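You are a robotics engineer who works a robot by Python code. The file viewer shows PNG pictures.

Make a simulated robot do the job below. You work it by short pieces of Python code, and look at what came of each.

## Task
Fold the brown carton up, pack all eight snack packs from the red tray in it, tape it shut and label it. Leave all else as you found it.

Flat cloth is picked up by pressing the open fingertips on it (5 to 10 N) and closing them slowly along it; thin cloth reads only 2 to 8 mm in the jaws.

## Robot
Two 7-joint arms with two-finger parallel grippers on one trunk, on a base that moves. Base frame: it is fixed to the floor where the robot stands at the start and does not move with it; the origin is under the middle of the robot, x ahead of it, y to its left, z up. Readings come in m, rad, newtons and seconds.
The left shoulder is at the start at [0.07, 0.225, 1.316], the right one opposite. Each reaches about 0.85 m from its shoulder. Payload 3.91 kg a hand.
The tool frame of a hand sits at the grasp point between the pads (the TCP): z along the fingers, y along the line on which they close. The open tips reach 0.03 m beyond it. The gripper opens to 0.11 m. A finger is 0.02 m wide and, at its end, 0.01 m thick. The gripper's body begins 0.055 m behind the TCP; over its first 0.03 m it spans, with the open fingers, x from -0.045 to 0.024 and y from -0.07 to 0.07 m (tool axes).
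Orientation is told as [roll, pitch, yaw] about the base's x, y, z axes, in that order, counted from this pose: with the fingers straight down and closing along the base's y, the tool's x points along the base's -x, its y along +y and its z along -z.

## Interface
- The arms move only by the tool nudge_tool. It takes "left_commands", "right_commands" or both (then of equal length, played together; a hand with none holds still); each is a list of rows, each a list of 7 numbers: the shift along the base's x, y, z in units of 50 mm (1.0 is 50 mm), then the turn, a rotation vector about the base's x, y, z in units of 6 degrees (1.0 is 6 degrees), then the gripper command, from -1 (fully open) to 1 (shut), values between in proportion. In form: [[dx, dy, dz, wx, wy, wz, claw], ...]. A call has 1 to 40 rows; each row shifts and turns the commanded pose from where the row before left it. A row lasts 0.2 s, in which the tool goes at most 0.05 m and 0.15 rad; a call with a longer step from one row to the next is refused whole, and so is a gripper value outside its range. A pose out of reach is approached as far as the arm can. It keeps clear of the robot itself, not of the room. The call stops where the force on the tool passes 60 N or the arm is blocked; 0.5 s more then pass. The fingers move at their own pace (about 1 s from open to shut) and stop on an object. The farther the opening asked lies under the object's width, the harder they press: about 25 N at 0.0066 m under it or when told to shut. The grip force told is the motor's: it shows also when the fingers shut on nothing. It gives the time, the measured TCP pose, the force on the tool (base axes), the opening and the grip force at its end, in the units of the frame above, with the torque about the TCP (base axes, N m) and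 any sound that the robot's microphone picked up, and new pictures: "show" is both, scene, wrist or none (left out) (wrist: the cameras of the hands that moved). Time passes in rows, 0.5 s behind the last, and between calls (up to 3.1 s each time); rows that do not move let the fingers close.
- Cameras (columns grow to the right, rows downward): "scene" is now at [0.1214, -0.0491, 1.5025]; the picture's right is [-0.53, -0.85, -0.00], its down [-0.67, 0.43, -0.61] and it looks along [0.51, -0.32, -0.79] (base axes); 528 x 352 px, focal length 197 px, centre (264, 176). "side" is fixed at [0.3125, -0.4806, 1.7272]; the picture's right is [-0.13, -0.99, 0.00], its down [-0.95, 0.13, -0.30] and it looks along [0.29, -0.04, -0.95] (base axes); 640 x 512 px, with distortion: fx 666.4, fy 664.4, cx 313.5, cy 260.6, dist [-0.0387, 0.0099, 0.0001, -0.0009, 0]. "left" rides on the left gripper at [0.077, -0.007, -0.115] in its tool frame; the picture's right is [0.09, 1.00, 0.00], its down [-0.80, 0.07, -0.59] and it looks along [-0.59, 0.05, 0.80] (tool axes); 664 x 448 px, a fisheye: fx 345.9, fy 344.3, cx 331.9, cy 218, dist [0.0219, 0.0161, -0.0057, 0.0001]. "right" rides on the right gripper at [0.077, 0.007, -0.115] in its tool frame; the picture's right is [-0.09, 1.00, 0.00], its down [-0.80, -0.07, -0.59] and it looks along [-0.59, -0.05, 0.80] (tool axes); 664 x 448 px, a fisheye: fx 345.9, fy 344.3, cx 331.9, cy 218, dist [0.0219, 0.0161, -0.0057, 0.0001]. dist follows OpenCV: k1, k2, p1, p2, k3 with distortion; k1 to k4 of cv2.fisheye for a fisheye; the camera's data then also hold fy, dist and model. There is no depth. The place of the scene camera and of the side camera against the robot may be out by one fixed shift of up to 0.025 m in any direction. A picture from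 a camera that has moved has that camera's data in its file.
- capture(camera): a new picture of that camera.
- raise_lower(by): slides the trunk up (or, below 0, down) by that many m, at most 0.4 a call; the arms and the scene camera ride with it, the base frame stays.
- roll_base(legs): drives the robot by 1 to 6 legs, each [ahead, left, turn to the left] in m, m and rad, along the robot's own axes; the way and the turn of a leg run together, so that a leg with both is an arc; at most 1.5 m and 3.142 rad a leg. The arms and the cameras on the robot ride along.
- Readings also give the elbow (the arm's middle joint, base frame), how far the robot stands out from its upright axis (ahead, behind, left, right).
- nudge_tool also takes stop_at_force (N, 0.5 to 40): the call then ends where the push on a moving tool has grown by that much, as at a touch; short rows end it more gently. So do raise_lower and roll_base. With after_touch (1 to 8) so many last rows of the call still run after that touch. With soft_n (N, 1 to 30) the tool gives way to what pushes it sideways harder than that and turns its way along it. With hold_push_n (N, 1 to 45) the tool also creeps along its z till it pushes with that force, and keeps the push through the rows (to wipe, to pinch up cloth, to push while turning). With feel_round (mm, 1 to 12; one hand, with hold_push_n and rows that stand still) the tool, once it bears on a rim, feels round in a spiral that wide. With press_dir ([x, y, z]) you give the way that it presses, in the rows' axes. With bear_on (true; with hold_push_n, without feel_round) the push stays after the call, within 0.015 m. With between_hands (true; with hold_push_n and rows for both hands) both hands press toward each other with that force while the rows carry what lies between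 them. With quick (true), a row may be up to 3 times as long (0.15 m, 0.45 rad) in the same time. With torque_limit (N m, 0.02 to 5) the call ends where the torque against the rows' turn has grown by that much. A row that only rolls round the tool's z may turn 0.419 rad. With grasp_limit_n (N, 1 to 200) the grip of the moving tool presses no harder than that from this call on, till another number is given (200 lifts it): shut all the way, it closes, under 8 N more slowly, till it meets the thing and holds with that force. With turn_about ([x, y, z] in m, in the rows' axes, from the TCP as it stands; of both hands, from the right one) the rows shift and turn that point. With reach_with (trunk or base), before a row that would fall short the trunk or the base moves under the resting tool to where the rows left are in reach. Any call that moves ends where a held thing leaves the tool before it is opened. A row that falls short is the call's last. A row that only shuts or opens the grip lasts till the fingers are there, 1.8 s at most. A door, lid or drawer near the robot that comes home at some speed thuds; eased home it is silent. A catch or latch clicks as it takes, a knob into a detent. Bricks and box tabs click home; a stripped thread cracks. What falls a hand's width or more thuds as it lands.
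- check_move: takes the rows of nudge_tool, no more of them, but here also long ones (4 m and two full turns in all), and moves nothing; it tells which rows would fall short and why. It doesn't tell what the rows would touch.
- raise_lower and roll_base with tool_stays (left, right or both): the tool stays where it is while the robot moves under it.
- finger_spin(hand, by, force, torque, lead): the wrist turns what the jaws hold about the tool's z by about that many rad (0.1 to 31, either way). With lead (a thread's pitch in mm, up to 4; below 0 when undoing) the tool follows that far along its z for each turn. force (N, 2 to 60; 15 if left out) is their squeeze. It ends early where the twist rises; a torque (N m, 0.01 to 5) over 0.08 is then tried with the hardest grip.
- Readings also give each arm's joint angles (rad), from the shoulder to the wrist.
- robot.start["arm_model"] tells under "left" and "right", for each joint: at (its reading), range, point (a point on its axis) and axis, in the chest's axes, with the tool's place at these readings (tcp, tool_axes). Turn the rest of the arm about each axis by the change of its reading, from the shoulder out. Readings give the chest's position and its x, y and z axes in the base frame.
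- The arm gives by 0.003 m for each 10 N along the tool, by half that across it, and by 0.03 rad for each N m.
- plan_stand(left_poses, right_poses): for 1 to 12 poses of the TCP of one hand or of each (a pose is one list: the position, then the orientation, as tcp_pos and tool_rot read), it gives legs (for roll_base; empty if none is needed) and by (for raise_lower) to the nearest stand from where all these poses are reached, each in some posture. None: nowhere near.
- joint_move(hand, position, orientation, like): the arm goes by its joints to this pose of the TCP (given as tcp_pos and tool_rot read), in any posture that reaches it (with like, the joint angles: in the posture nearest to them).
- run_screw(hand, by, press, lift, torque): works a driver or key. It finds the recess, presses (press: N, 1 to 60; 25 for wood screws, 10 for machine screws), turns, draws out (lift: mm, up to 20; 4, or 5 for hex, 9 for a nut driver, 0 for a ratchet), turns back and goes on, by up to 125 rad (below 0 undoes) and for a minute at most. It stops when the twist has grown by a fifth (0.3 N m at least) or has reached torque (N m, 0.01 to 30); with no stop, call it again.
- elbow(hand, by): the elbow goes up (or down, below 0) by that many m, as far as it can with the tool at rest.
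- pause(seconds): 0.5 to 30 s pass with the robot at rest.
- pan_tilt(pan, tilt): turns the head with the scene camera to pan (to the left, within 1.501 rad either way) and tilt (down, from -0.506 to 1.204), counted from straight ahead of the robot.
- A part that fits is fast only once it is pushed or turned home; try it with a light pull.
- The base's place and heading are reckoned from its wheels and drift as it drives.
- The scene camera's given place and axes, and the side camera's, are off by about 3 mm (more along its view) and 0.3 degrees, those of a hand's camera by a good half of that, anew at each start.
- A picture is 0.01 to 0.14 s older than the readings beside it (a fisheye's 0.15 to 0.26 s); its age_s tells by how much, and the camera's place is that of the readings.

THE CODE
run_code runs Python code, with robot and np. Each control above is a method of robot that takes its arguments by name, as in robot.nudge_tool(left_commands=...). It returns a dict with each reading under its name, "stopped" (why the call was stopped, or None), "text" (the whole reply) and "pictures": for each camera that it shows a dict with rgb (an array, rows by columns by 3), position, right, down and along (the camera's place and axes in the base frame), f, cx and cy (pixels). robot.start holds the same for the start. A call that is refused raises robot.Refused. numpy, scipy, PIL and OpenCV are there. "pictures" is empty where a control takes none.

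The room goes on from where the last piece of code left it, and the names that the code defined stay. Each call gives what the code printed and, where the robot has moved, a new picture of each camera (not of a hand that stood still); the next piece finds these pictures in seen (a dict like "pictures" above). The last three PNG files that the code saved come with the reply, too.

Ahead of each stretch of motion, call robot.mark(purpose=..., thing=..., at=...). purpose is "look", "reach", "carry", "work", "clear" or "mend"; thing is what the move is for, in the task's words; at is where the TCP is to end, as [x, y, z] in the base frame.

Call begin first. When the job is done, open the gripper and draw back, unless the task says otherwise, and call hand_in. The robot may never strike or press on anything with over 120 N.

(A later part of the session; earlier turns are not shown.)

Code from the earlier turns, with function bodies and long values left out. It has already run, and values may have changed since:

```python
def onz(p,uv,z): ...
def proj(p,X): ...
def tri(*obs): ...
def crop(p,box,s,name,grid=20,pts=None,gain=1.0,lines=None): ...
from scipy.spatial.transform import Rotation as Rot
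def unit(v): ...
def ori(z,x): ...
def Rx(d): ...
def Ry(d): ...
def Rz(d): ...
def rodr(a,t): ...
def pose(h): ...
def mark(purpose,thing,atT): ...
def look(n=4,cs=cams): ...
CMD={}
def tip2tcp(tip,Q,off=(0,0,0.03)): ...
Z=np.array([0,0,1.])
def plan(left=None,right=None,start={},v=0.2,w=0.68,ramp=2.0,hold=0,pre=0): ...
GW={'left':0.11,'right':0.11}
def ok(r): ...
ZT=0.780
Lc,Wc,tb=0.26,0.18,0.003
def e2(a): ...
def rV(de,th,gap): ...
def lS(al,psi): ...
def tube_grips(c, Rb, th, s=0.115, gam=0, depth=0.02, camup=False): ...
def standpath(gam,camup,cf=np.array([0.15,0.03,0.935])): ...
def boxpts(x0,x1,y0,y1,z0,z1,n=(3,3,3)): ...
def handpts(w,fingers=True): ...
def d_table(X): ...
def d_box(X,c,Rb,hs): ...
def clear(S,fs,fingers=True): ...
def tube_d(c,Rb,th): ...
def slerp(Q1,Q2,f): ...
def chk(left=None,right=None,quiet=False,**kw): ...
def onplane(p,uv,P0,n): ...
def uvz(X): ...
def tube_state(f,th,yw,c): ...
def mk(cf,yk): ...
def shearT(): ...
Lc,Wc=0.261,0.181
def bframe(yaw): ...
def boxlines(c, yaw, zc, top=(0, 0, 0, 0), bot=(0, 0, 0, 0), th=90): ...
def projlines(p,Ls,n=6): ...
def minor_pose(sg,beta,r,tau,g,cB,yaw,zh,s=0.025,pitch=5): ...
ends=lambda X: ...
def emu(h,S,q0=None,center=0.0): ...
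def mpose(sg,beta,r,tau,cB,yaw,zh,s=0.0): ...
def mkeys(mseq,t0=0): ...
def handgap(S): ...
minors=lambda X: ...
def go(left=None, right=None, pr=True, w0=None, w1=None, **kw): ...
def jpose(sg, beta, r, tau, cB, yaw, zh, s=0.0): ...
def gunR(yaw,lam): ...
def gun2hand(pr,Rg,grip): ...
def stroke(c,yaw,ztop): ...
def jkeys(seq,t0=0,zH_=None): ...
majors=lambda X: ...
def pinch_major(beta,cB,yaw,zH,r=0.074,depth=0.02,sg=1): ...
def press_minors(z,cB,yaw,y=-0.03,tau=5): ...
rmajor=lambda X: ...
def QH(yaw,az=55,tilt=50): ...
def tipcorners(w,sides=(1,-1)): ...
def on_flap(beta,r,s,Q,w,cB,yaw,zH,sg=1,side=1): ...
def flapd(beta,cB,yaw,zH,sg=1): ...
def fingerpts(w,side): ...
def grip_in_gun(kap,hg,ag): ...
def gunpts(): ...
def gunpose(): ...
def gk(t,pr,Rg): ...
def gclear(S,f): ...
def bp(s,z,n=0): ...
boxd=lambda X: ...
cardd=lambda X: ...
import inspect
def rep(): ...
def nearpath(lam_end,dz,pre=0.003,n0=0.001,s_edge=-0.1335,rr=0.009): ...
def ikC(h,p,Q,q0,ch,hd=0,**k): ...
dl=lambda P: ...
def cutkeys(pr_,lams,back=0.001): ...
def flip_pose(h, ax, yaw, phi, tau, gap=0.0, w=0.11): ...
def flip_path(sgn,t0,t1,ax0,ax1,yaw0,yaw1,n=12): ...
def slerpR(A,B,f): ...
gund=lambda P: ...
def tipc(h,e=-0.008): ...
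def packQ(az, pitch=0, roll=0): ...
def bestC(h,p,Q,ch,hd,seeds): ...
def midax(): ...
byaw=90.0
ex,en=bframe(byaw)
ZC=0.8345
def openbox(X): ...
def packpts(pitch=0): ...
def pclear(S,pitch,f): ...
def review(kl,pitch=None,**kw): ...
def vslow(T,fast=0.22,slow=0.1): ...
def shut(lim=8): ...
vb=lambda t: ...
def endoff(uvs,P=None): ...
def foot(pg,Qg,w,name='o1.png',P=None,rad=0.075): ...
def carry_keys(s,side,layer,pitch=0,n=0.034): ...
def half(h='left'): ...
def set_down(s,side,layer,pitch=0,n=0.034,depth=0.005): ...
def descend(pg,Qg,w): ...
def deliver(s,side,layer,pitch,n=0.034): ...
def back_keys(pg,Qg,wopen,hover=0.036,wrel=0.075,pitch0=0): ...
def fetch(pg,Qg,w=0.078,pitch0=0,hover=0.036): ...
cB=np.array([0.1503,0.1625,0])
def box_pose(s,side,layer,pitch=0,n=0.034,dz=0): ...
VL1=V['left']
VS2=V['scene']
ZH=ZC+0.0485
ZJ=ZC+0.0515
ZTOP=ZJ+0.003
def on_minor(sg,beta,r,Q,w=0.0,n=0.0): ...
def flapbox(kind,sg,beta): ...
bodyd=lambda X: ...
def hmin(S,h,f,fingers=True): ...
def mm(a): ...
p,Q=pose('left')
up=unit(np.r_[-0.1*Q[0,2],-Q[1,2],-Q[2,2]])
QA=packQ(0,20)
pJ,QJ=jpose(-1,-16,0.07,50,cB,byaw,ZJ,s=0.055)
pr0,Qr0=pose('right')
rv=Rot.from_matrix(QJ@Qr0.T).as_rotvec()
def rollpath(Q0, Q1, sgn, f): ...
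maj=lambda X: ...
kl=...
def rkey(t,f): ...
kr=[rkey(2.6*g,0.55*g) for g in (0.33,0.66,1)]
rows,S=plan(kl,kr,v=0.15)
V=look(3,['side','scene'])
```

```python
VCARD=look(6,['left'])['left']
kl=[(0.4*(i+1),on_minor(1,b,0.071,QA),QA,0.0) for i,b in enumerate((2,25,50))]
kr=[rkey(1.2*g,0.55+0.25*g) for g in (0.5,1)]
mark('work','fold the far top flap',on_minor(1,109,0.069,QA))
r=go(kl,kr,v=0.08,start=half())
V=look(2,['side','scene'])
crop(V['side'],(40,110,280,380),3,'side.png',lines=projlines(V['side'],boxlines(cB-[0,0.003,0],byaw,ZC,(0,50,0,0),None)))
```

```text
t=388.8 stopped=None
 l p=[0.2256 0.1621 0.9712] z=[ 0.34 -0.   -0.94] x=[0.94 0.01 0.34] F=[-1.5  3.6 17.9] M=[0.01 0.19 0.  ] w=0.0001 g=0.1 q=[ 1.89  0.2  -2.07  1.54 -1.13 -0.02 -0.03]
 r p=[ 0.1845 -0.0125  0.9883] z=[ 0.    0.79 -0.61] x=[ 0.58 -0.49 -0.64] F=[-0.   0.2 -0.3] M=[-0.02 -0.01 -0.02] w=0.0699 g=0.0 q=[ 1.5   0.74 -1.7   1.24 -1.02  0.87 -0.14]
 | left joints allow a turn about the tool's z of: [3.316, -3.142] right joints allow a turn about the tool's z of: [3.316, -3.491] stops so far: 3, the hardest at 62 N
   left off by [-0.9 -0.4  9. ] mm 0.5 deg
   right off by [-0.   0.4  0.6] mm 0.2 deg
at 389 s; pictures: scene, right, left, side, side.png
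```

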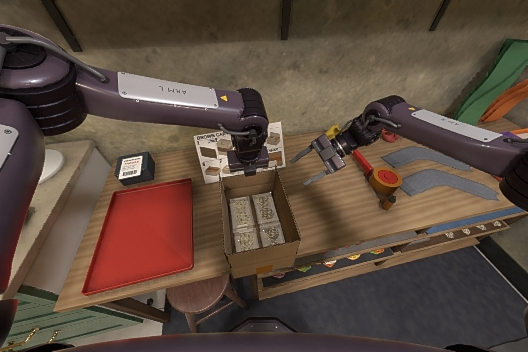

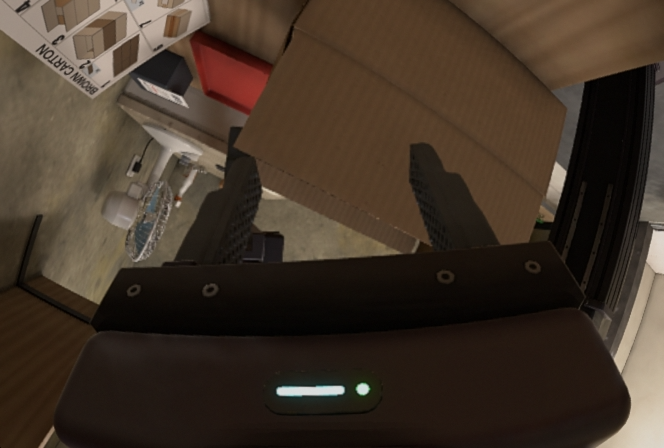

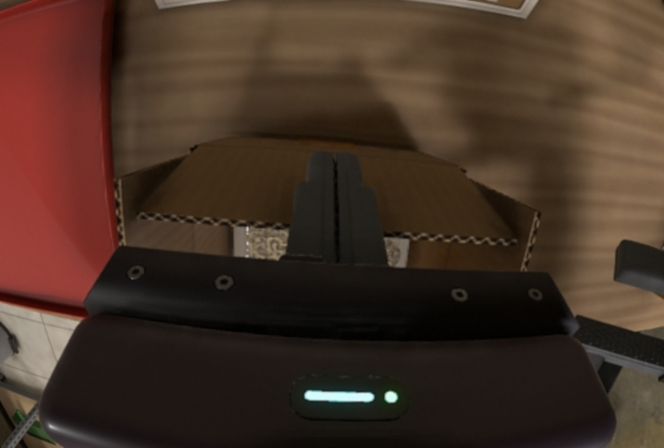

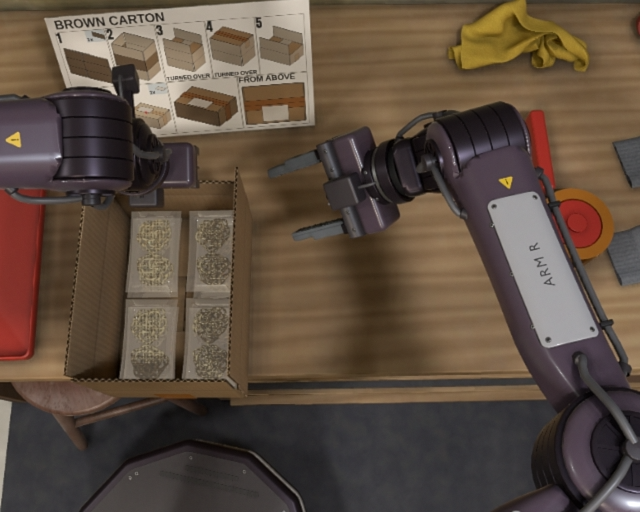

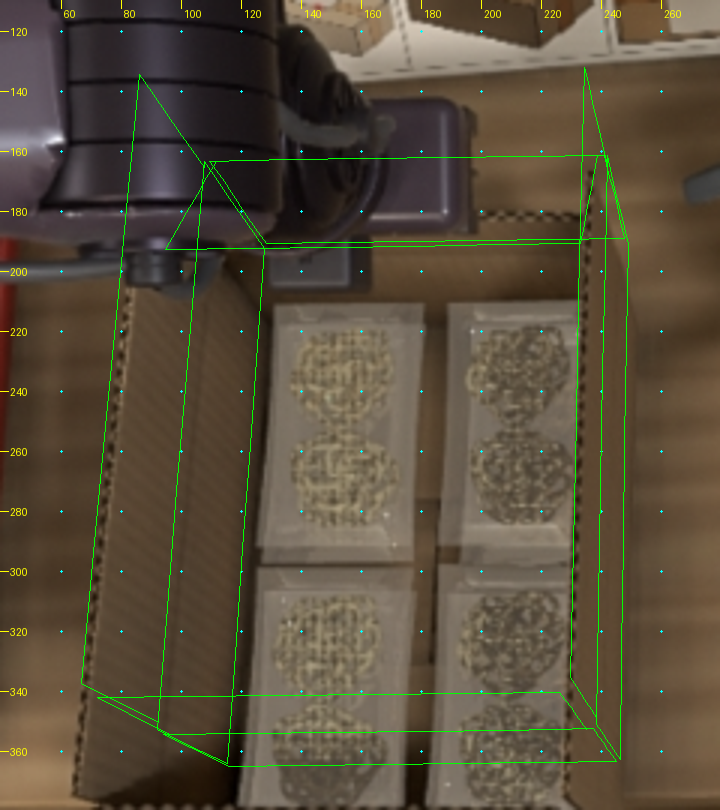

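```python
V=look(5,['side','scene','left'])
Sd=V['side']
crop(Sd,(40,150,280,420),4,'side.png',lines=projlines(Sd,boxlines(cB+[-0.043,-0.003,0],byaw,ZC,(0,12,0,0),None)))
crop(V['scene'],(205,150,320,290),7,'scene.png',grid=0,lines=projlines(V['scene'],boxlines(cB+[-0.043,0,0],byaw,ZC,(0,12,0,0),None)))
crop(V['left'],(90,100,570,300),2.5,'left.png',grid=0,gain=1.5,lines=projlines(V['left'],boxlines(cB+[-0.043,0,0],byaw,ZC,(0,12,0,0),None)[2:4],20))
```

```text
at 389 s; pictures: side.png, scene.png, left.png
```

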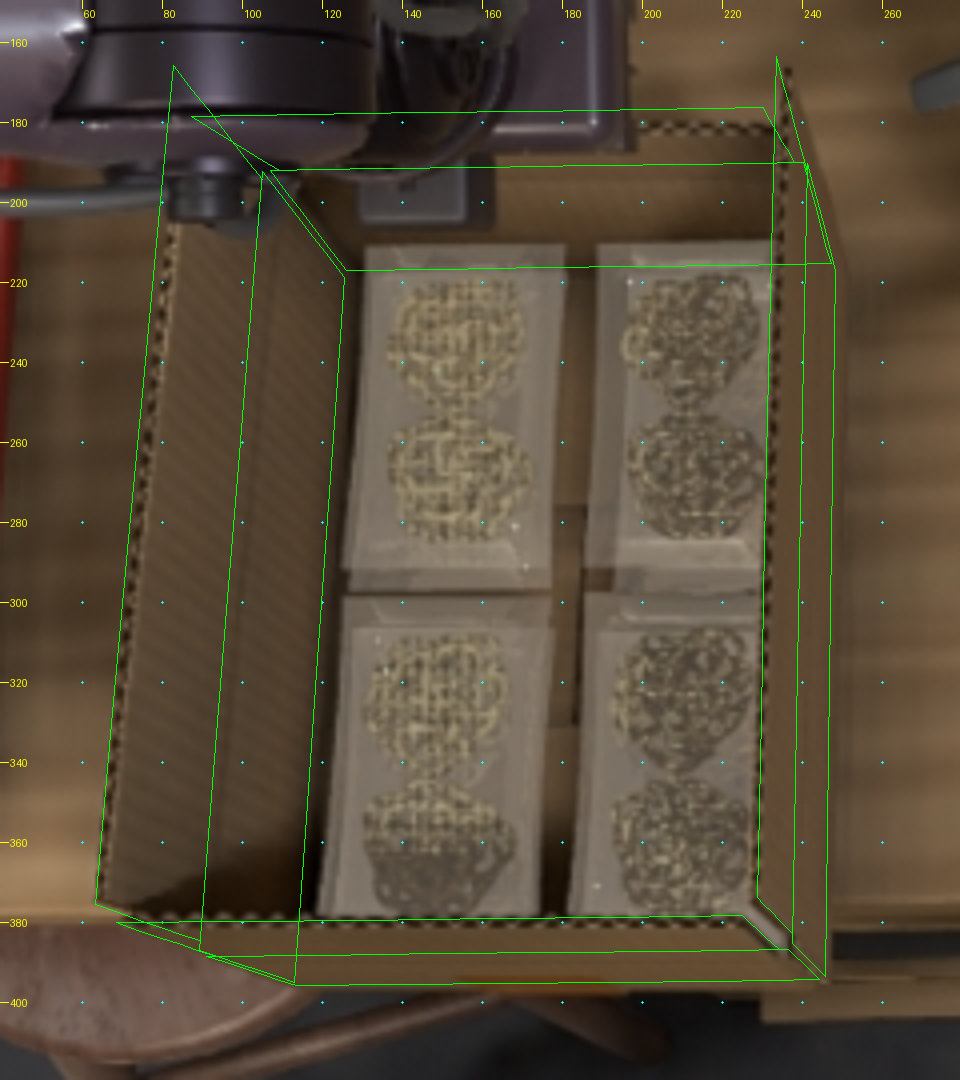

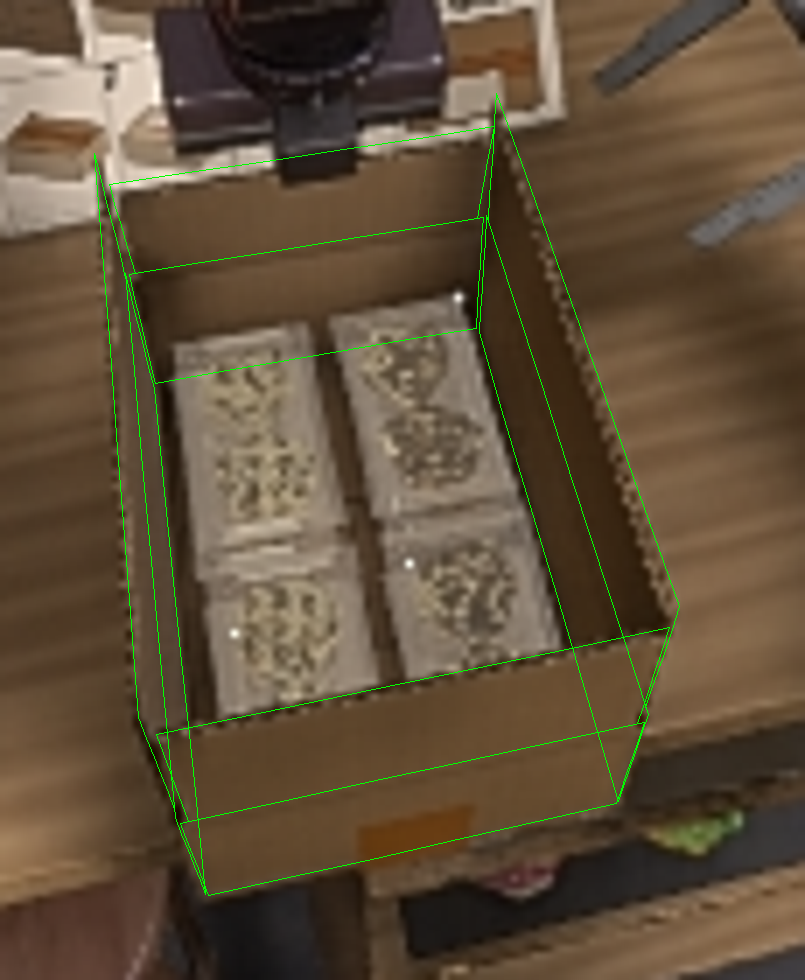

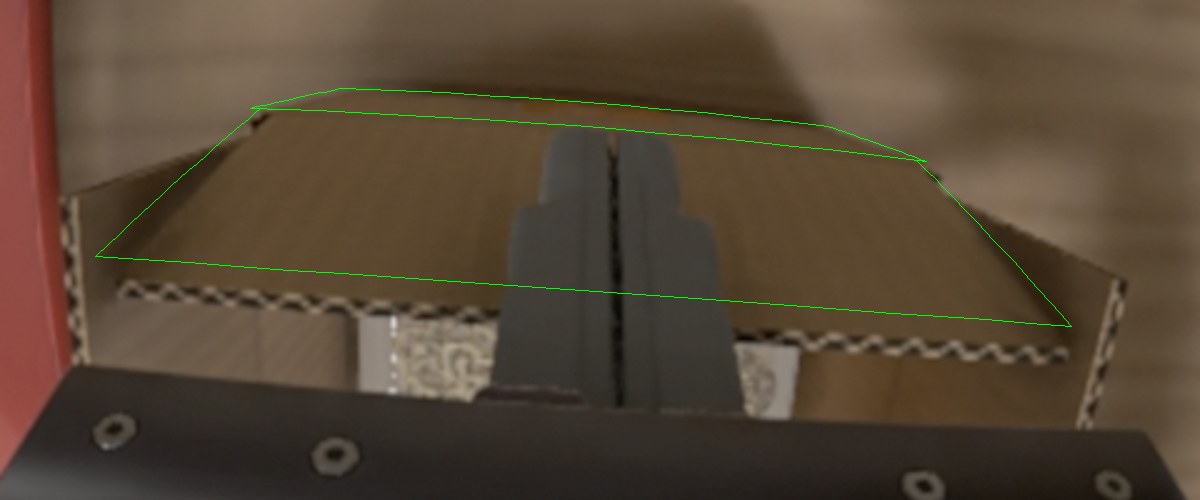

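```python
cB=np.array([0.1063,0.161,0]); byaw=89.5; ex,en=bframe(byaw)
kl=[(0.4*(i+1),on_minor(1,b,r_,QA),QA,0.0) for i,(b,r_) in enumerate(((25,0.052),(40,0.048),(57,0.047),(77,0.052),(95,0.06),(109,0.065)))]
pJ,QJ=jpose(-1,-16,0.07,50,np.array([0.15,0.161,0]),byaw,ZJ,s=0.055)
kr=[rkey(2.4*g,0.8+0.2*g) for g in (0.5,1)]
rows,S=plan(kl,kr,v=0.06,start={'left':CMD['left']})
print(mm(hmin(S,'left',maj)),handgap(S))
if ok(chk(kl,kr,v=0.06,start={'left':CMD['left']})):
    mark('work','fold the far top flap',kl[-1][1])
    r=go(kl,kr,v=0.06,start={'left':CMD['left']})
V=look(2,['side','scene'])
crop(V['side'],(40,150,280,420),3,'side.png',lines=projlines(V['side'],boxlines(cB-[0,0.003,0],byaw,ZC,(0,109,0,0),None)))
```

```text
[34 36 33 27 22 20 20 20 20 20 20] 0.06299297954154331
10 rows: every row is in reach
t=392.5 stopped=None
 l p=[0.1658 0.1604 0.9141] z=[ 0.35 -0.   -0.94] x=[0.94 0.   0.35] F=[-2.   8.6 49. ] M=[ 0.12  0.31 -0.13] w=0.0001 g=0.1 q=[ 1.8   0.17 -2.11  1.68 -1.1  -0.17  0.13]
 r p=[ 0.2042 -0.0048  0.9749] z=[ 0.01  0.76 -0.65] x=[ 0.   -0.65 -0.76] F=[-0.2 -0.7  0.3] M=[-0.01 -0.    0.  ] w=0.0601 g=0.0 q=[ 1.46  0.61 -1.63  1.07 -1.14  0.81  0.37]
 | left joints allow a turn about the tool's z of: [3.316, -2.967] right joints allow a turn about the tool's z of: [2.793, -4.189] stops so far: 3, the hardest at 62 N
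   left off by [ 1.3 -0.1 20.9] mm 0.4 deg
   right off by [ 0.6 -1.2  0.4] mm 0.4 deg
at 393 s; pictures: scene, right, left, side, side.png
```

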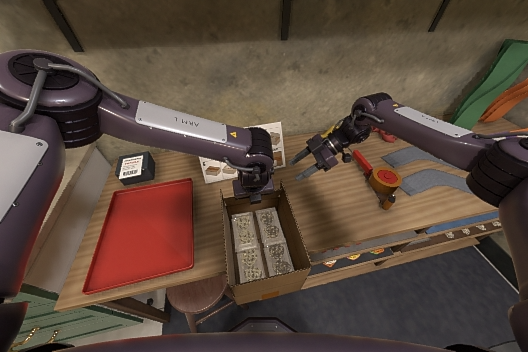

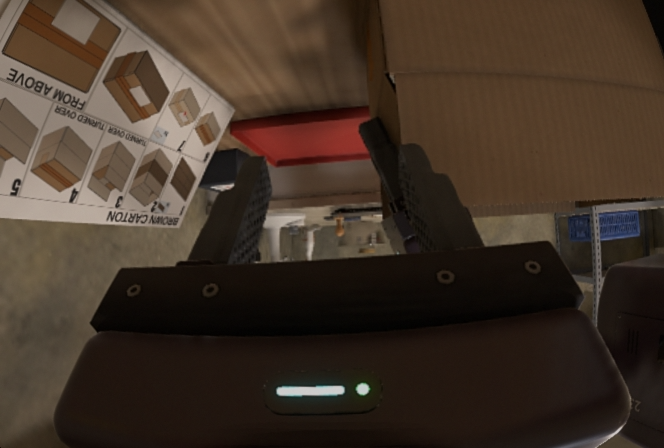

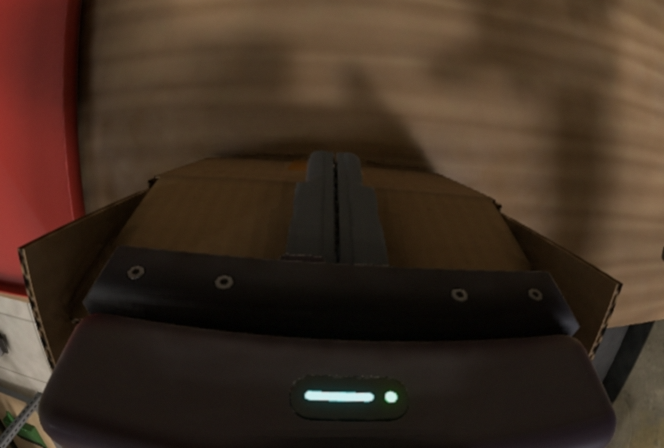

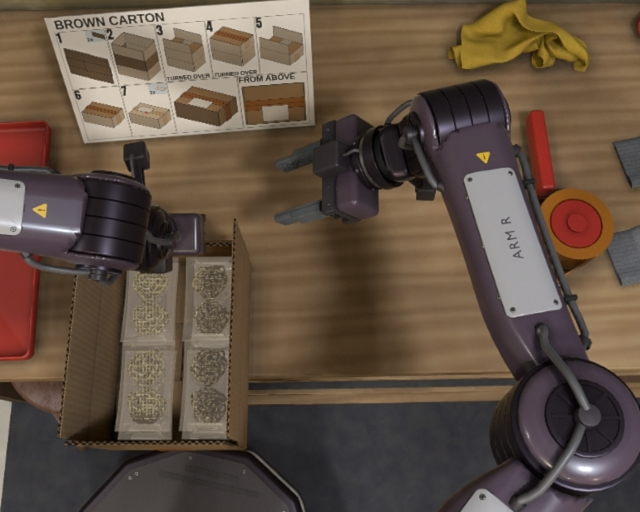

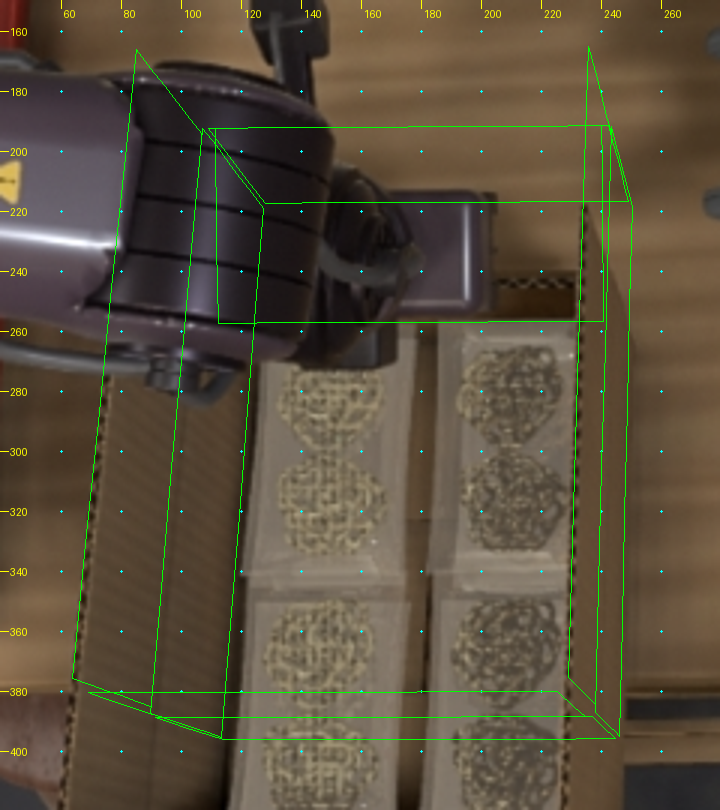

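```python
p,Q=pose('left')
kl=[(0.25,p+Z*0.009,Q,0.0),(1,p+Z*0.009+np.array([0.11,0,0]),Q,0.0)]
print(ok(chk(kl,None,v=0.05)))
mark('mend','carton, back onto the table',p+np.array([0.11,0,0]))
r=go(kl,None,v=0.05)
V=look(3,['side','scene'])
crop(V['side'],(40,110,280,450),3,'side.png',lines=projlines(V['side'],boxlines(np.array([0.15,0.158,0]),90,ZC,(0,24,0,0),None)))
```

```text
13 rows: every row is in reach
True
t=396.2 stopped=None
 l p=[0.2755 0.1612 0.9031] z=[ 0.34  0.   -0.94] x=[0.94 0.   0.34] F=[ 0.5 -0.6  2.5] M=[-0.11  0.12  0.01] w=0.0001 g=0.1 q=[ 1.74  0.11 -2.18  1.27 -0.99 -0.01 -0.15]
 r p=[ 0.2057 -0.0056  0.9738] z=[ 0.01  0.76 -0.64] x=[-0.   -0.64 -0.76] F=[ 0.8 -0.   0. ] M=[-0.02 -0.03  0.01] w=0.0601 g=0.0 q=[ 1.46  0.62 -1.62  1.09 -1.14  0.8   0.38]
 | left joints allow a turn about the tool's z of: [3.142, -3.665] stops so far: 3, the hardest at 62 N
   left off by [ -0.3   0.8 -20. ] mm 0.7 deg
at 396 s; pictures: scene, left, side, side.png
```

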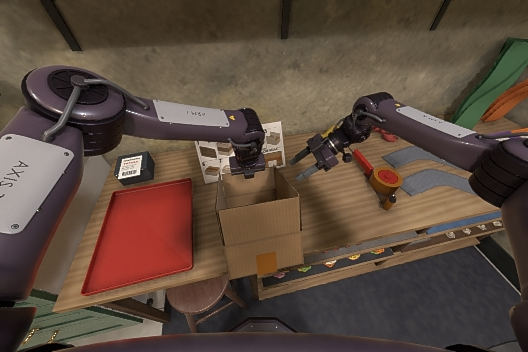

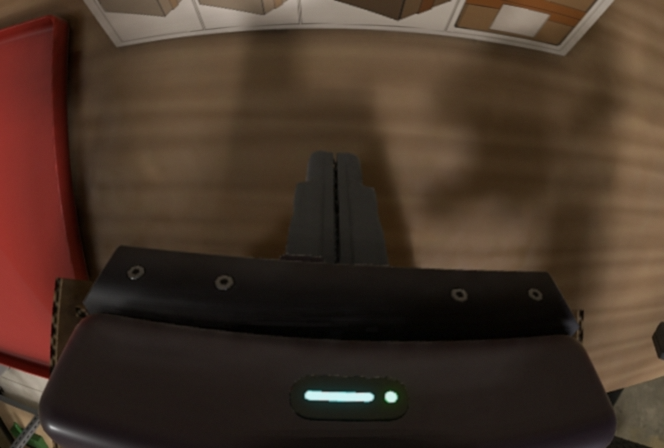

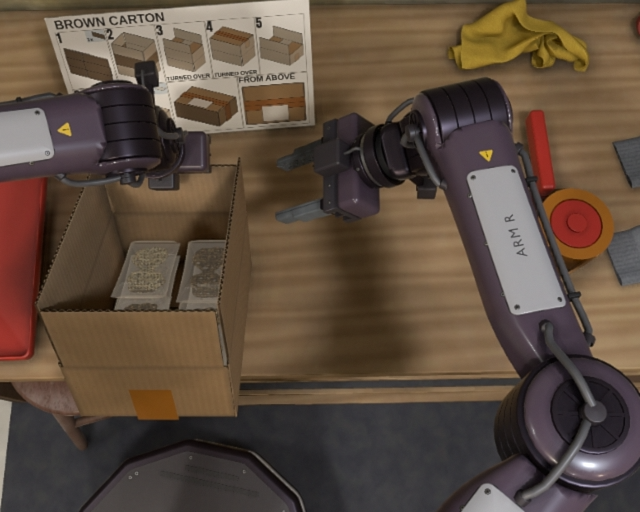

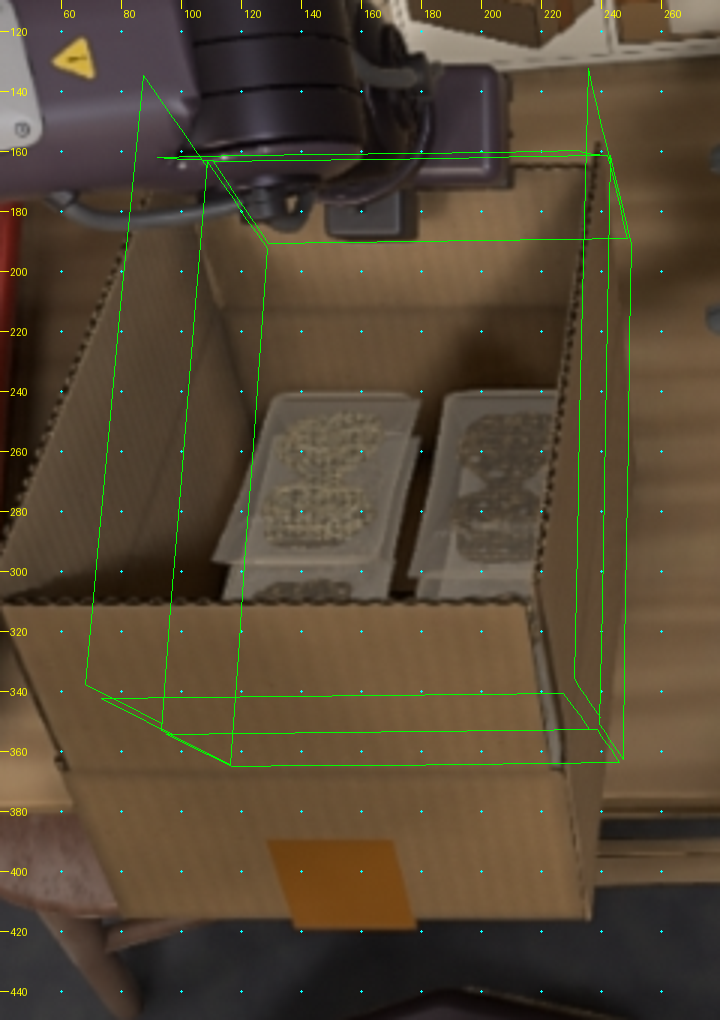

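```python
V=look(5,['side','scene','right'])
def tiltlines(px,y,yaw,ang,fl,zc=ZC):
    ex_,en_=bframe(yaw); piv=np.array([px,y,ZT]); c=piv-ex_*0.1335
    L=boxlines(c,yaw,zc,(0,fl,0,0),None); Rm=rodr(en_,np.radians(ang))
    return [[piv+Rm@(np.array(q)-piv) for q in l] for l in L]
from scipy.optimize import least_squares
Sd=V['side']
def model(v):
    px,y,yaw,ang,fl=v; L=tiltlines(px,y,yaw,ang,fl); ex_,en_=bframe(yaw)
    return np.array([L[0][0],L[0][1],L[0][2],L[0][3],L[1][1],L[1][2],L[5][2],L[3][1]])
print(model([0.18,0.158,90,25,0]).round(3))
obs={0:(236.5,415.5),1:(80,415.5),2:(61,366),3:(227,366.5),4:(215,309.5),5:(44,310.5),6:(238.5,157)}
def res(v):
    P_=proj(Sd,model(v)); return np.r_[np.concatenate([P_[k]-o for k,o in obs.items()]),P_[7][1]-165]
s_=least_squares(res,[0.18,0.158,90,25,0]); print(s_.x.round(4),np.abs(s_.fun).max())
TL=tiltlines(*s_.x)
crop(Sd,(20,130,280,450),3,'side.png',lines=projlines(Sd,TL))
crop(V['scene'],(200,140,320,290),7,'scene.png',grid=0,lines=projlines(V['scene'],TL))
crop(V['right'],(200,40,600,330),2.5,'right.png',grid=0,gain=1.5)
p,Q=pose('left'); tipf=(np.array(TL[3][1])+TL[3][2])/2; print('flap tip',tipf.round(4),'in tool',(Q.T@(tipf-p)).round(4))
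```

```text
[[-0.058  0.068  0.898]
 [-0.058  0.249  0.898]
 [-0.017  0.249  0.986]
 [-0.017  0.068  0.986]
 [ 0.02   0.071  1.066]
 [ 0.02   0.246  1.066]
 [ 0.258  0.066  0.961]
 [ 0.26   0.07   0.954]]
[ 0.1658  0.1546 89.5276 29.7391 10.8803] 4.469789039641967
flap tip [0.2442 0.1539 0.9539] in tool [-0.0122  0.0071 -0.0584]
at 396 s; pictures: side.png, scene.png, right.png
```

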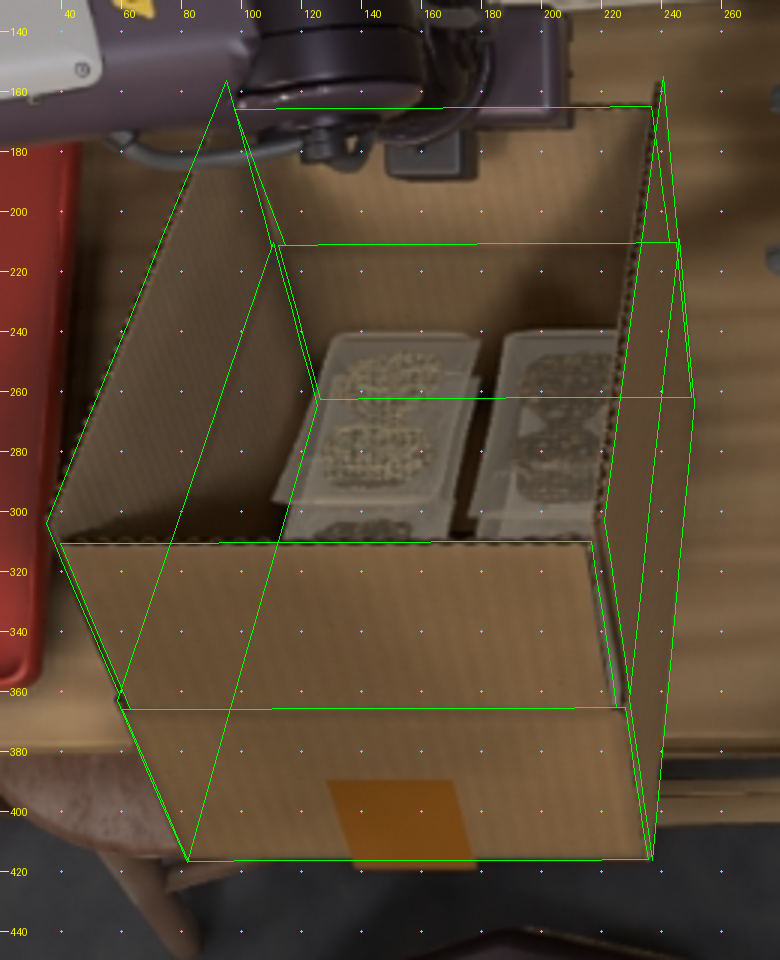

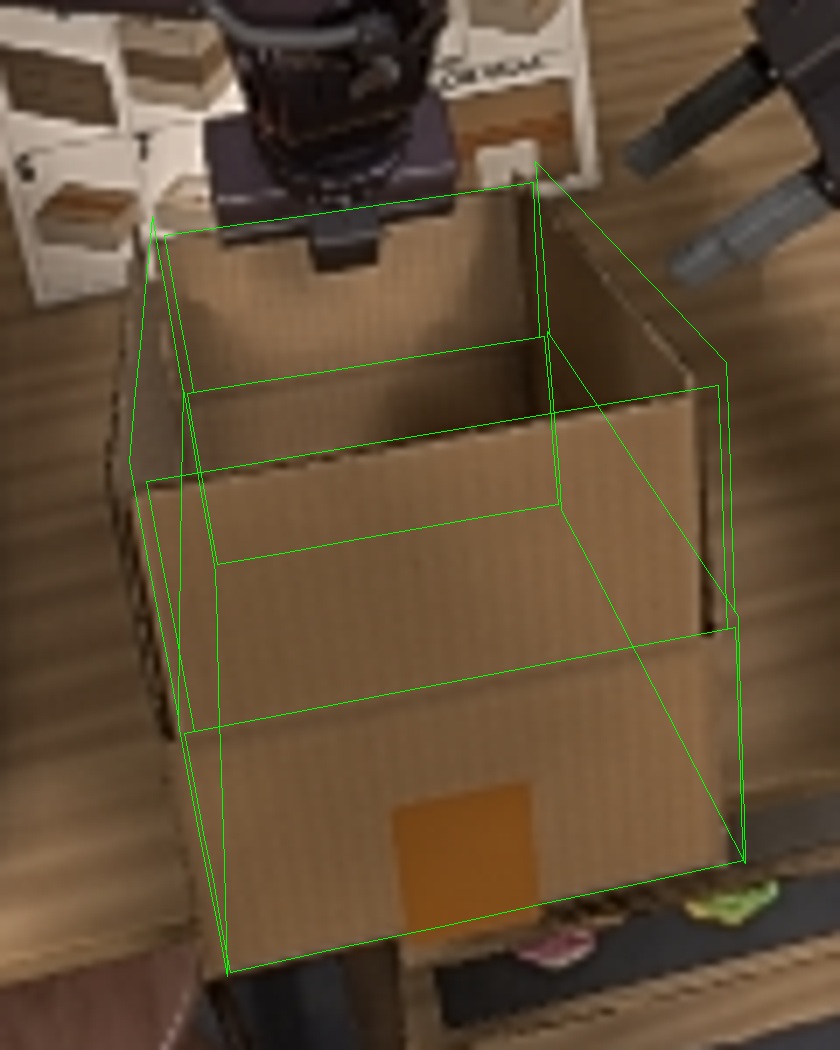

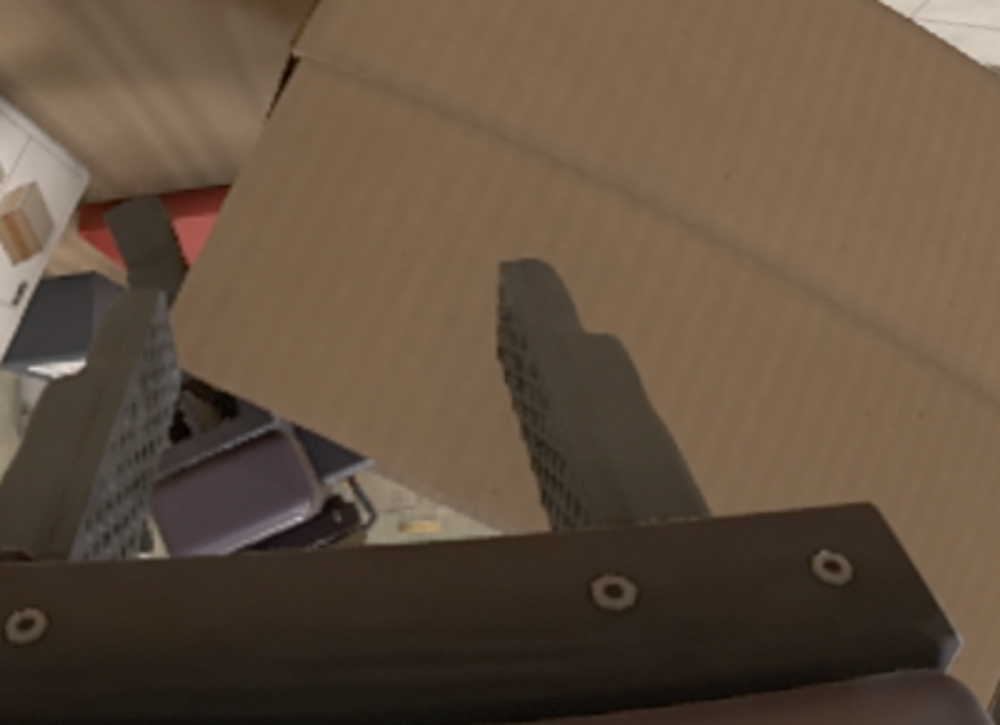

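```python
p,Q=pose('left'); Pv=np.array([0.167,0,ZT]); T0=np.array([0.2452,0,0.9539])-Pv
kl=[]
for i in range(1,7):
    f=i/6; d=Ry(-29.0*f)@T0-T0; kl.append((f,p+d-Z*0.001*min(1,2*f),Q,0.0))
print(kl[-1][1]-p,(Ry(-29)@T0+Pv))
mark('mend','carton, down flat on the table',kl[-1][1])
r=go(kl,None,v=0.025,stop_at_force=14)
V=look(3,['side','scene'])
TL=tiltlines(0.167,0.156,89.5,0.7,11)
crop(V['side'],(20,180,280,470),3,'side.png',lines=projlines(V['side'],TL))
```

```text
[-0.0941  0.      0.0151] [0.1511 0.     0.97  ]
t=400.9 stopped=None
 l p=[0.1807 0.158  0.919 ] z=[ 0.33 -0.   -0.94] x=[0.94 0.   0.33] F=[-1.5  0.5  7.5] M=[-0.37  0.16 -0.2 ] w=0.0001 g=0.1 q=[ 1.81  0.18 -2.09  1.65 -1.1  -0.14  0.09]
 r p=[ 0.2057 -0.0057  0.9736] z=[ 0.01  0.76 -0.64] x=[-0.   -0.64 -0.76] F=[-0.7  0.2  0.5] M=[-0.04  0.01  0.  ] w=0.0601 g=0.1 q=[ 1.46  0.62 -1.62  1.08 -1.14  0.8   0.38]
 | left joints allow a turn about the tool's z of: [3.316, -3.142] stops so far: 3, the hardest at 62 N
   left off by [-0.7 -3.2  0.8] mm 0.3 deg
at 401 s; pictures: scene, left, side, side.png
```

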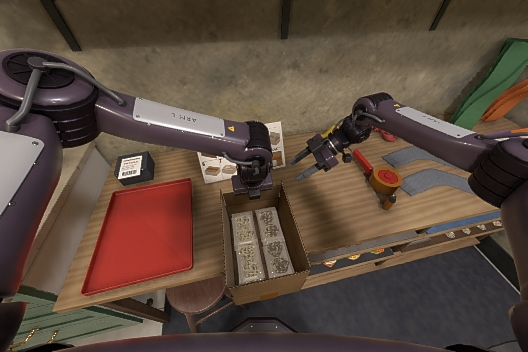

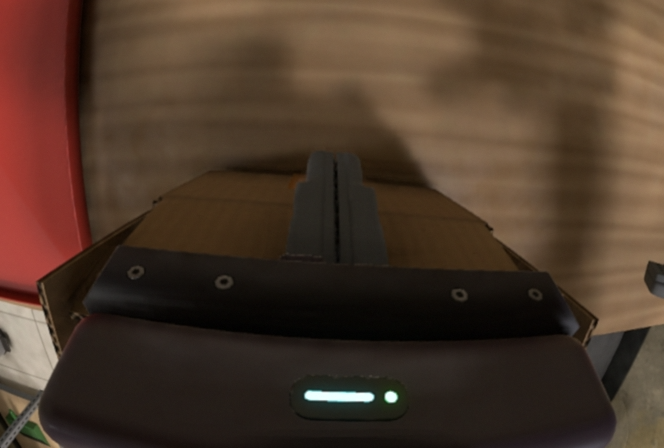

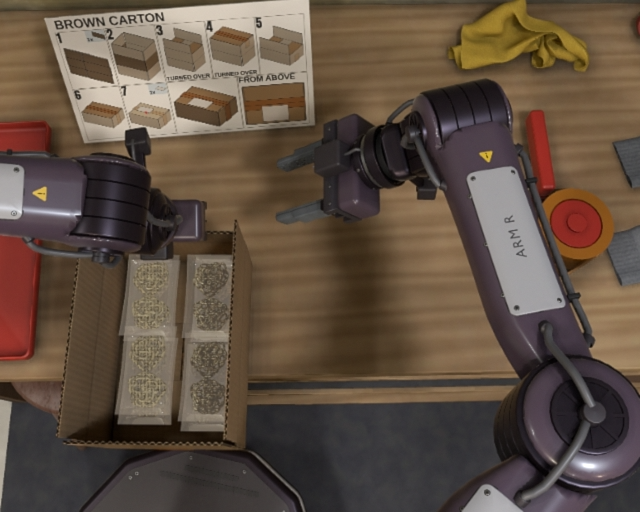

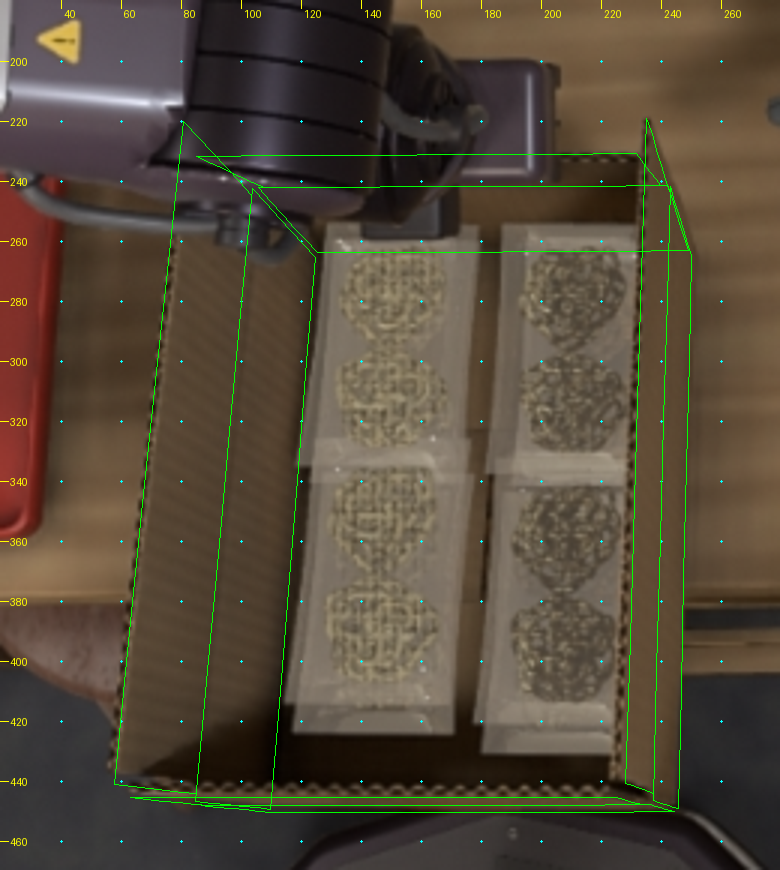

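```python
cNow=np.array([0.034,0.159,0]); cB=np.array([0.155,0.159,0])
QB=packQ(0,12); QN_=packQ(180,-15)
print(QN_.round(2))
p,Q=pose('left')
kl=[(0.3,p+np.array([0.002,0,0.02]),Q,0.0),(1.0,np.array([0.176,0.159,1.0]),Q,0.0),(1.35,np.array([0.150,0.159,1.022]),Q,0.0),(1.7,np.array([0.116,0.159,1.012]),Q,0.0),(2.2,np.array([0.112,0.159,0.972]),Q,0.0),(2.6,np.array([0.13,0.159,0.965]),Q,0.0),(4.5,np.array([0.258,0.159,0.965]),Q,0.0)]
pr0,Qr0=pose('right')
pW=np.array([0.02,-0.03,1.01])
kr=[(4.5*f,pr0+(pW-pr0)*f+np.array([0,-0.03,0.01])*np.sin(np.pi*f),slerpR(Qr0,Rx(15)@QN_,f),0.06*(1-f)) for f in (0.25,0.5,0.75,1)]
vA=lambda t:0.12 if t<2.4 else 0.06
rows,S=plan(kl,kr,v=vA)
_c=cB; cB=cNow
print('L far flap',mm(hmin(S,'left',flapbox('minor',1,11)))); print('L majors',mm(hmin(S,'left',maj)).min(),'R majors',mm(hmin(S,'right',maj)).min())
cB=_c; print('R majors',mm(hmin(S,'right',maj)).min(),'gap',handgap(S))
for h in S:
    o=emu(h,S[h]); print(h,np.round([m for q,e,m,pts in o],2).min(),max(e for q,e,m,pts in o).round(4),o[-1][0].round(2))
chk(kl,kr,v=vA)
# the later right-hand poses
kr2=kr+[(5.2,on_minor(-1,-25,0.07,QN_)+np.array([0,-0.03,0.03]),QN_,0),(5.8,on_minor(-1,-3,0.035,QN_),QN_,0),(6.3,on_minor(-1,0,0.072,QN_),QN_,0),(7,on_minor(-1,50,0.07,QN_),QN_,0),(7.7,on_minor(-1,108,0.068,QN_),QN_,0)]
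chk(None,kr2,v=0.15)
rows,S2=plan(None,kr2,v=0.15); o=emu('right',S2['right']); print(np.round([m for q,e,m,pts in o],2)); print(min(pts[4:,0].min() for q,e,m,pts in o))
```

```text
[[-0.97  0.    0.26]
 [ 0.    1.    0.  ]
 [-0.26  0.   -0.97]]
L far flap [ 1  7 15 21 25 19 21 22 15 20  9 -1  6 -1  7 19 30 32 31 34 41 49 54]
L majors 20 R majors 41
R majors 41 gap 0.06485061262804673
left 0.16 0.0 [ 1.87  0.17 -2.09  1.41 -1.11  0.02 -0.11]
right 0.12 0.0 [ 1.34  1.23 -1.23  2.31 -1.35 -0.01  2.46]
22 rows: every row is in reach
27 rows: right hand would fall short: row 17, 18, 19 (row 17: joint 5, 7 at its end (1 is at the shoulder); short by 0.031 m and 0.052 rad; the last pose is in reach with the trunk moved by 0.05 m; with reach_with the robot looks for a place from which the rows are in reach)
[0.33 0.34 0.36 0.37 0.38 0.38 0.38 0.36 0.32 0.28 0.23 0.17 0.09 0.   0.01 0.   0.   0.   0.   0.   0.   0.   0.   0.   0.02 0.09 0.12]
-0.06333133735602298
at 401 s; pictures: scene, side
```

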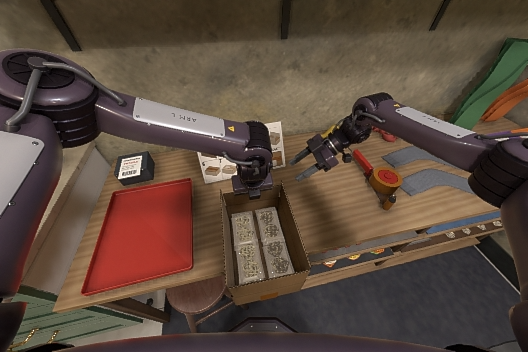

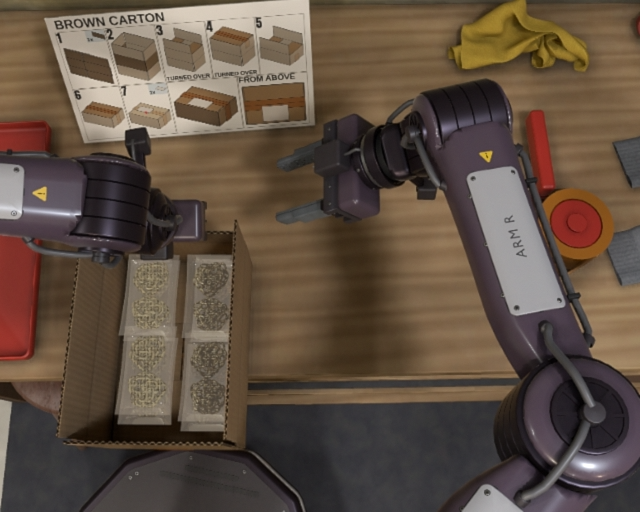

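```python
for lean,st_ in ((15,0),(22,5),(28,8)):
    QN_=Ry(-lean)@Rx(st_)@packQ(-90,0)
    pW=np.array([0.02,-0.02,1.01])
    kr=[(4.5*f,pr0+(pW-pr0)*f+np.array([0,-0.03,0.01])*np.sin(np.pi*f),slerpR(Qr0,Rx(15)@QN_,f),0.06*(1-f)) for f in (0.25,0.5,0.75,1)]
    nn=0.012
    kr2=kr+[(5.2,on_minor(-1,-25,0.07,QN_,n=nn)+np.array([0,-0.03,0.01]),QN_,0),(5.8,on_minor(-1,-3,0.035,QN_,n=nn),QN_,0),(6.3,on_minor(-1,0,0.072,QN_,n=nn),QN_,0),(7,on_minor(-1,50,0.07,QN_,n=nn),QN_,0),(7.7,on_minor(-1,108,0.068,QN_,n=nn),QN_,0)]
    chk(None,kr2,v=0.15)
    rows,S2=plan(None,kr2,v=0.15); o=emu('right',S2['right']); print(np.round([m for q,e,m,pts in o],2),o[-7][0].round(2)); print(min(pts[4:,0].min() for q,e,m,pts in o),'majors',mm(hmin(S2,'right',maj)),'body',mm(hmin(S2,'right',bodyd))[-8:])
    pl_=on_minor(1,108,0.045,QB); HL=pl_+handpts(0)@QB.T; print('gap',hmin(S2,'right',lambda P:np.linalg.norm(P[:,None]-HL[None],axis=2).min(1)).min())
```

```text
21 rows: right hand would fall short: row 18, 19 (row 18: the arm would meet the other arm; short by 0.009 m and 0.0 rad; another posture of the arm reaches the last pose; with reach_with the robot looks for a place from which the rows are in reach)
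[0.33 0.32 0.31 0.3  0.28 0.25 0.21 0.14 0.08 0.02 0.03 0.03 0.01 0.03 0.07 0.02 0.05 0.09 0.14 0.2  0.23] [ 1.68  0.2  -1.77  2.14 -1.4  -0.26  1.72]
-0.0787033994974975 majors [41 49 64 75 83 83 81 72 52 26 15 23 45 71 70 47 68 62 47 34 25 11] body [ 55  38  66  60  49  25  -3 -18]
gap 0.029061072424604296
21 rows: every row is in reach
[0.33 0.35 0.36 0.38 0.39 0.33 0.16 0.06 0.01 0.   0.   0.03 0.05 0.08 0.12 0.07 0.11 0.16 0.22 0.3  0.33] [ 1.65  0.27 -1.79  2.25 -1.35 -0.46  1.73]
-0.09886136421652783 majors [41 49 63 74 82 82 79 70 51 25 14 22 45 71 81 58 68 67 52 39 10  2] body [ 55  36  63  58  47  25  -4 -19]
gap 0.038605848339098844
21 rows: right hand would fall short: row 9, 10, 11 (row 9: joint 4, 5 at its end (1 is at the shoulder); short by 0.008 m and 0.017 rad; another posture of the arm reaches the last pose; with reach_with the robot looks for a place from which the rows are in reach)
[0.34 0.37 0.41 0.44 0.46 0.28 0.11 0.01 0.   0.   0.   0.   0.01 0.04 0.09 0.03 0.08 0.16 0.24 0.34 0.39] [ 1.55  0.33 -1.77  2.31 -1.37 -0.66  1.7 ]
-0.11716012062272715 majors [41 49 63 74 81 81 78 69 50 25 14 22 45 71 80 65 67 66 55 32 11  8] body [ 54  34  61  57  47  24  -4 -19]
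gap 0.04795681150304964
at 401 s; pictures: scene, side
```

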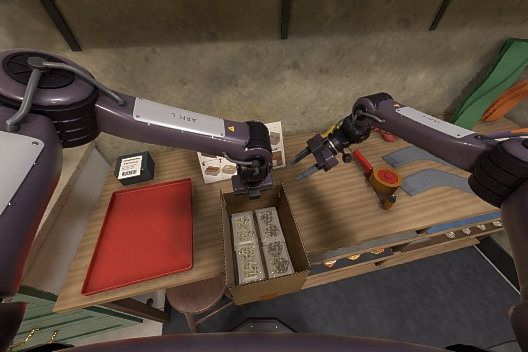

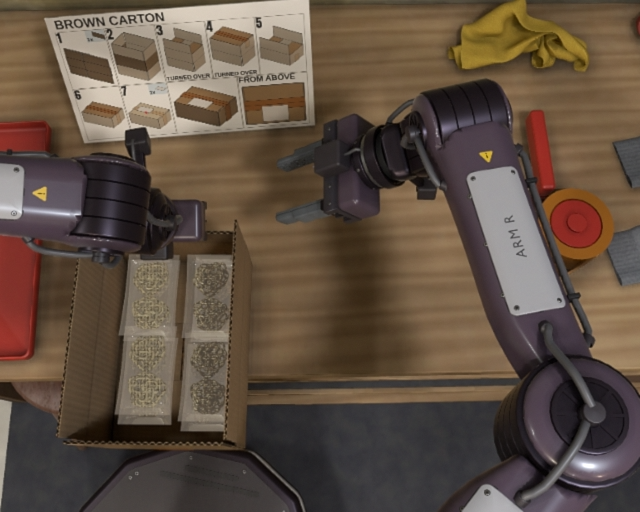

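```python
QN_=Ry(-22)@packQ(-90,0)
pW=np.array([0.015,-0.015,0.965]); QW=Rx(22)@QN_
kr=[(4.5*f,pr0+(pW-pr0)*f+np.array([0,-0.02,0.0])*np.sin(np.pi*f),slerpR(Qr0,QW,f),0.06*(1-f)) for f in (0.25,0.5,0.75,1)]
rows,S=plan(kl,kr,v=vA)
_c=cB; cB=cNow; print('R majors',mm(hmin(S,'right',maj)).min()); cB=_c
print('R majors',mm(hmin(S,'right',maj)).min(),'gap',handgap(S))
if ok(chk(kl,kr,v=vA)):
    mark('mend','carton, back onto the table',kl[-1][1])
    r=go(kl,kr,v=vA)
V=look(3,['side','scene'])
crop(V['side'],(40,110,280,400),3,'side.png',lines=projlines(V['side'],boxlines(cB-[0,0.003,0],byaw,ZC,(0,8,0,0),None)))
crop(V['scene'],(200,140,320,290),7,'scene.png',grid=0,lines=projlines(V['scene'],boxlines(cB,byaw,ZC,(0,8,0,0),None)))
```

```text
R majors 41
R majors 41 gap 0.06485061262804673
22 rows: every row is in reach
t=406.6 stopped=None
 l p=[0.2581 0.1624 0.9618] z=[ 0.34 -0.   -0.94] x=[0.94 0.   0.34] F=[-0.5  0.5 -0.5] M=[0.   0.05 0.  ] w=0.0001 g=0.0 q=[ 1.9   0.15 -2.16  1.42 -1.05  0.06 -0.08]
 r p=[ 0.014  -0.0136  0.9655] z=[ 0.37  0.35 -0.86] x=[-0.   -0.93 -0.37] F=[ 0.1 -0.6  0.3] M=[0.01 0.01 0.  ] w=0.0000 g=19.4 q=[ 1.29  1.36 -1.47  2.36 -0.94 -0.16  0.76]
 | left joints allow a turn about the tool's z of: [3.142, -3.316] right joints allow a turn about the tool's z of: [2.094, -3.665] stops so far: 3, the hardest at 62 N
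   left off by [ 0.1  3.4 -3.2] mm 0.3 deg
   right off by [-1.   1.4  0.5] mm 0.1 deg
at 407 s; pictures: scene, right, left, side, side.png, scene.png
```

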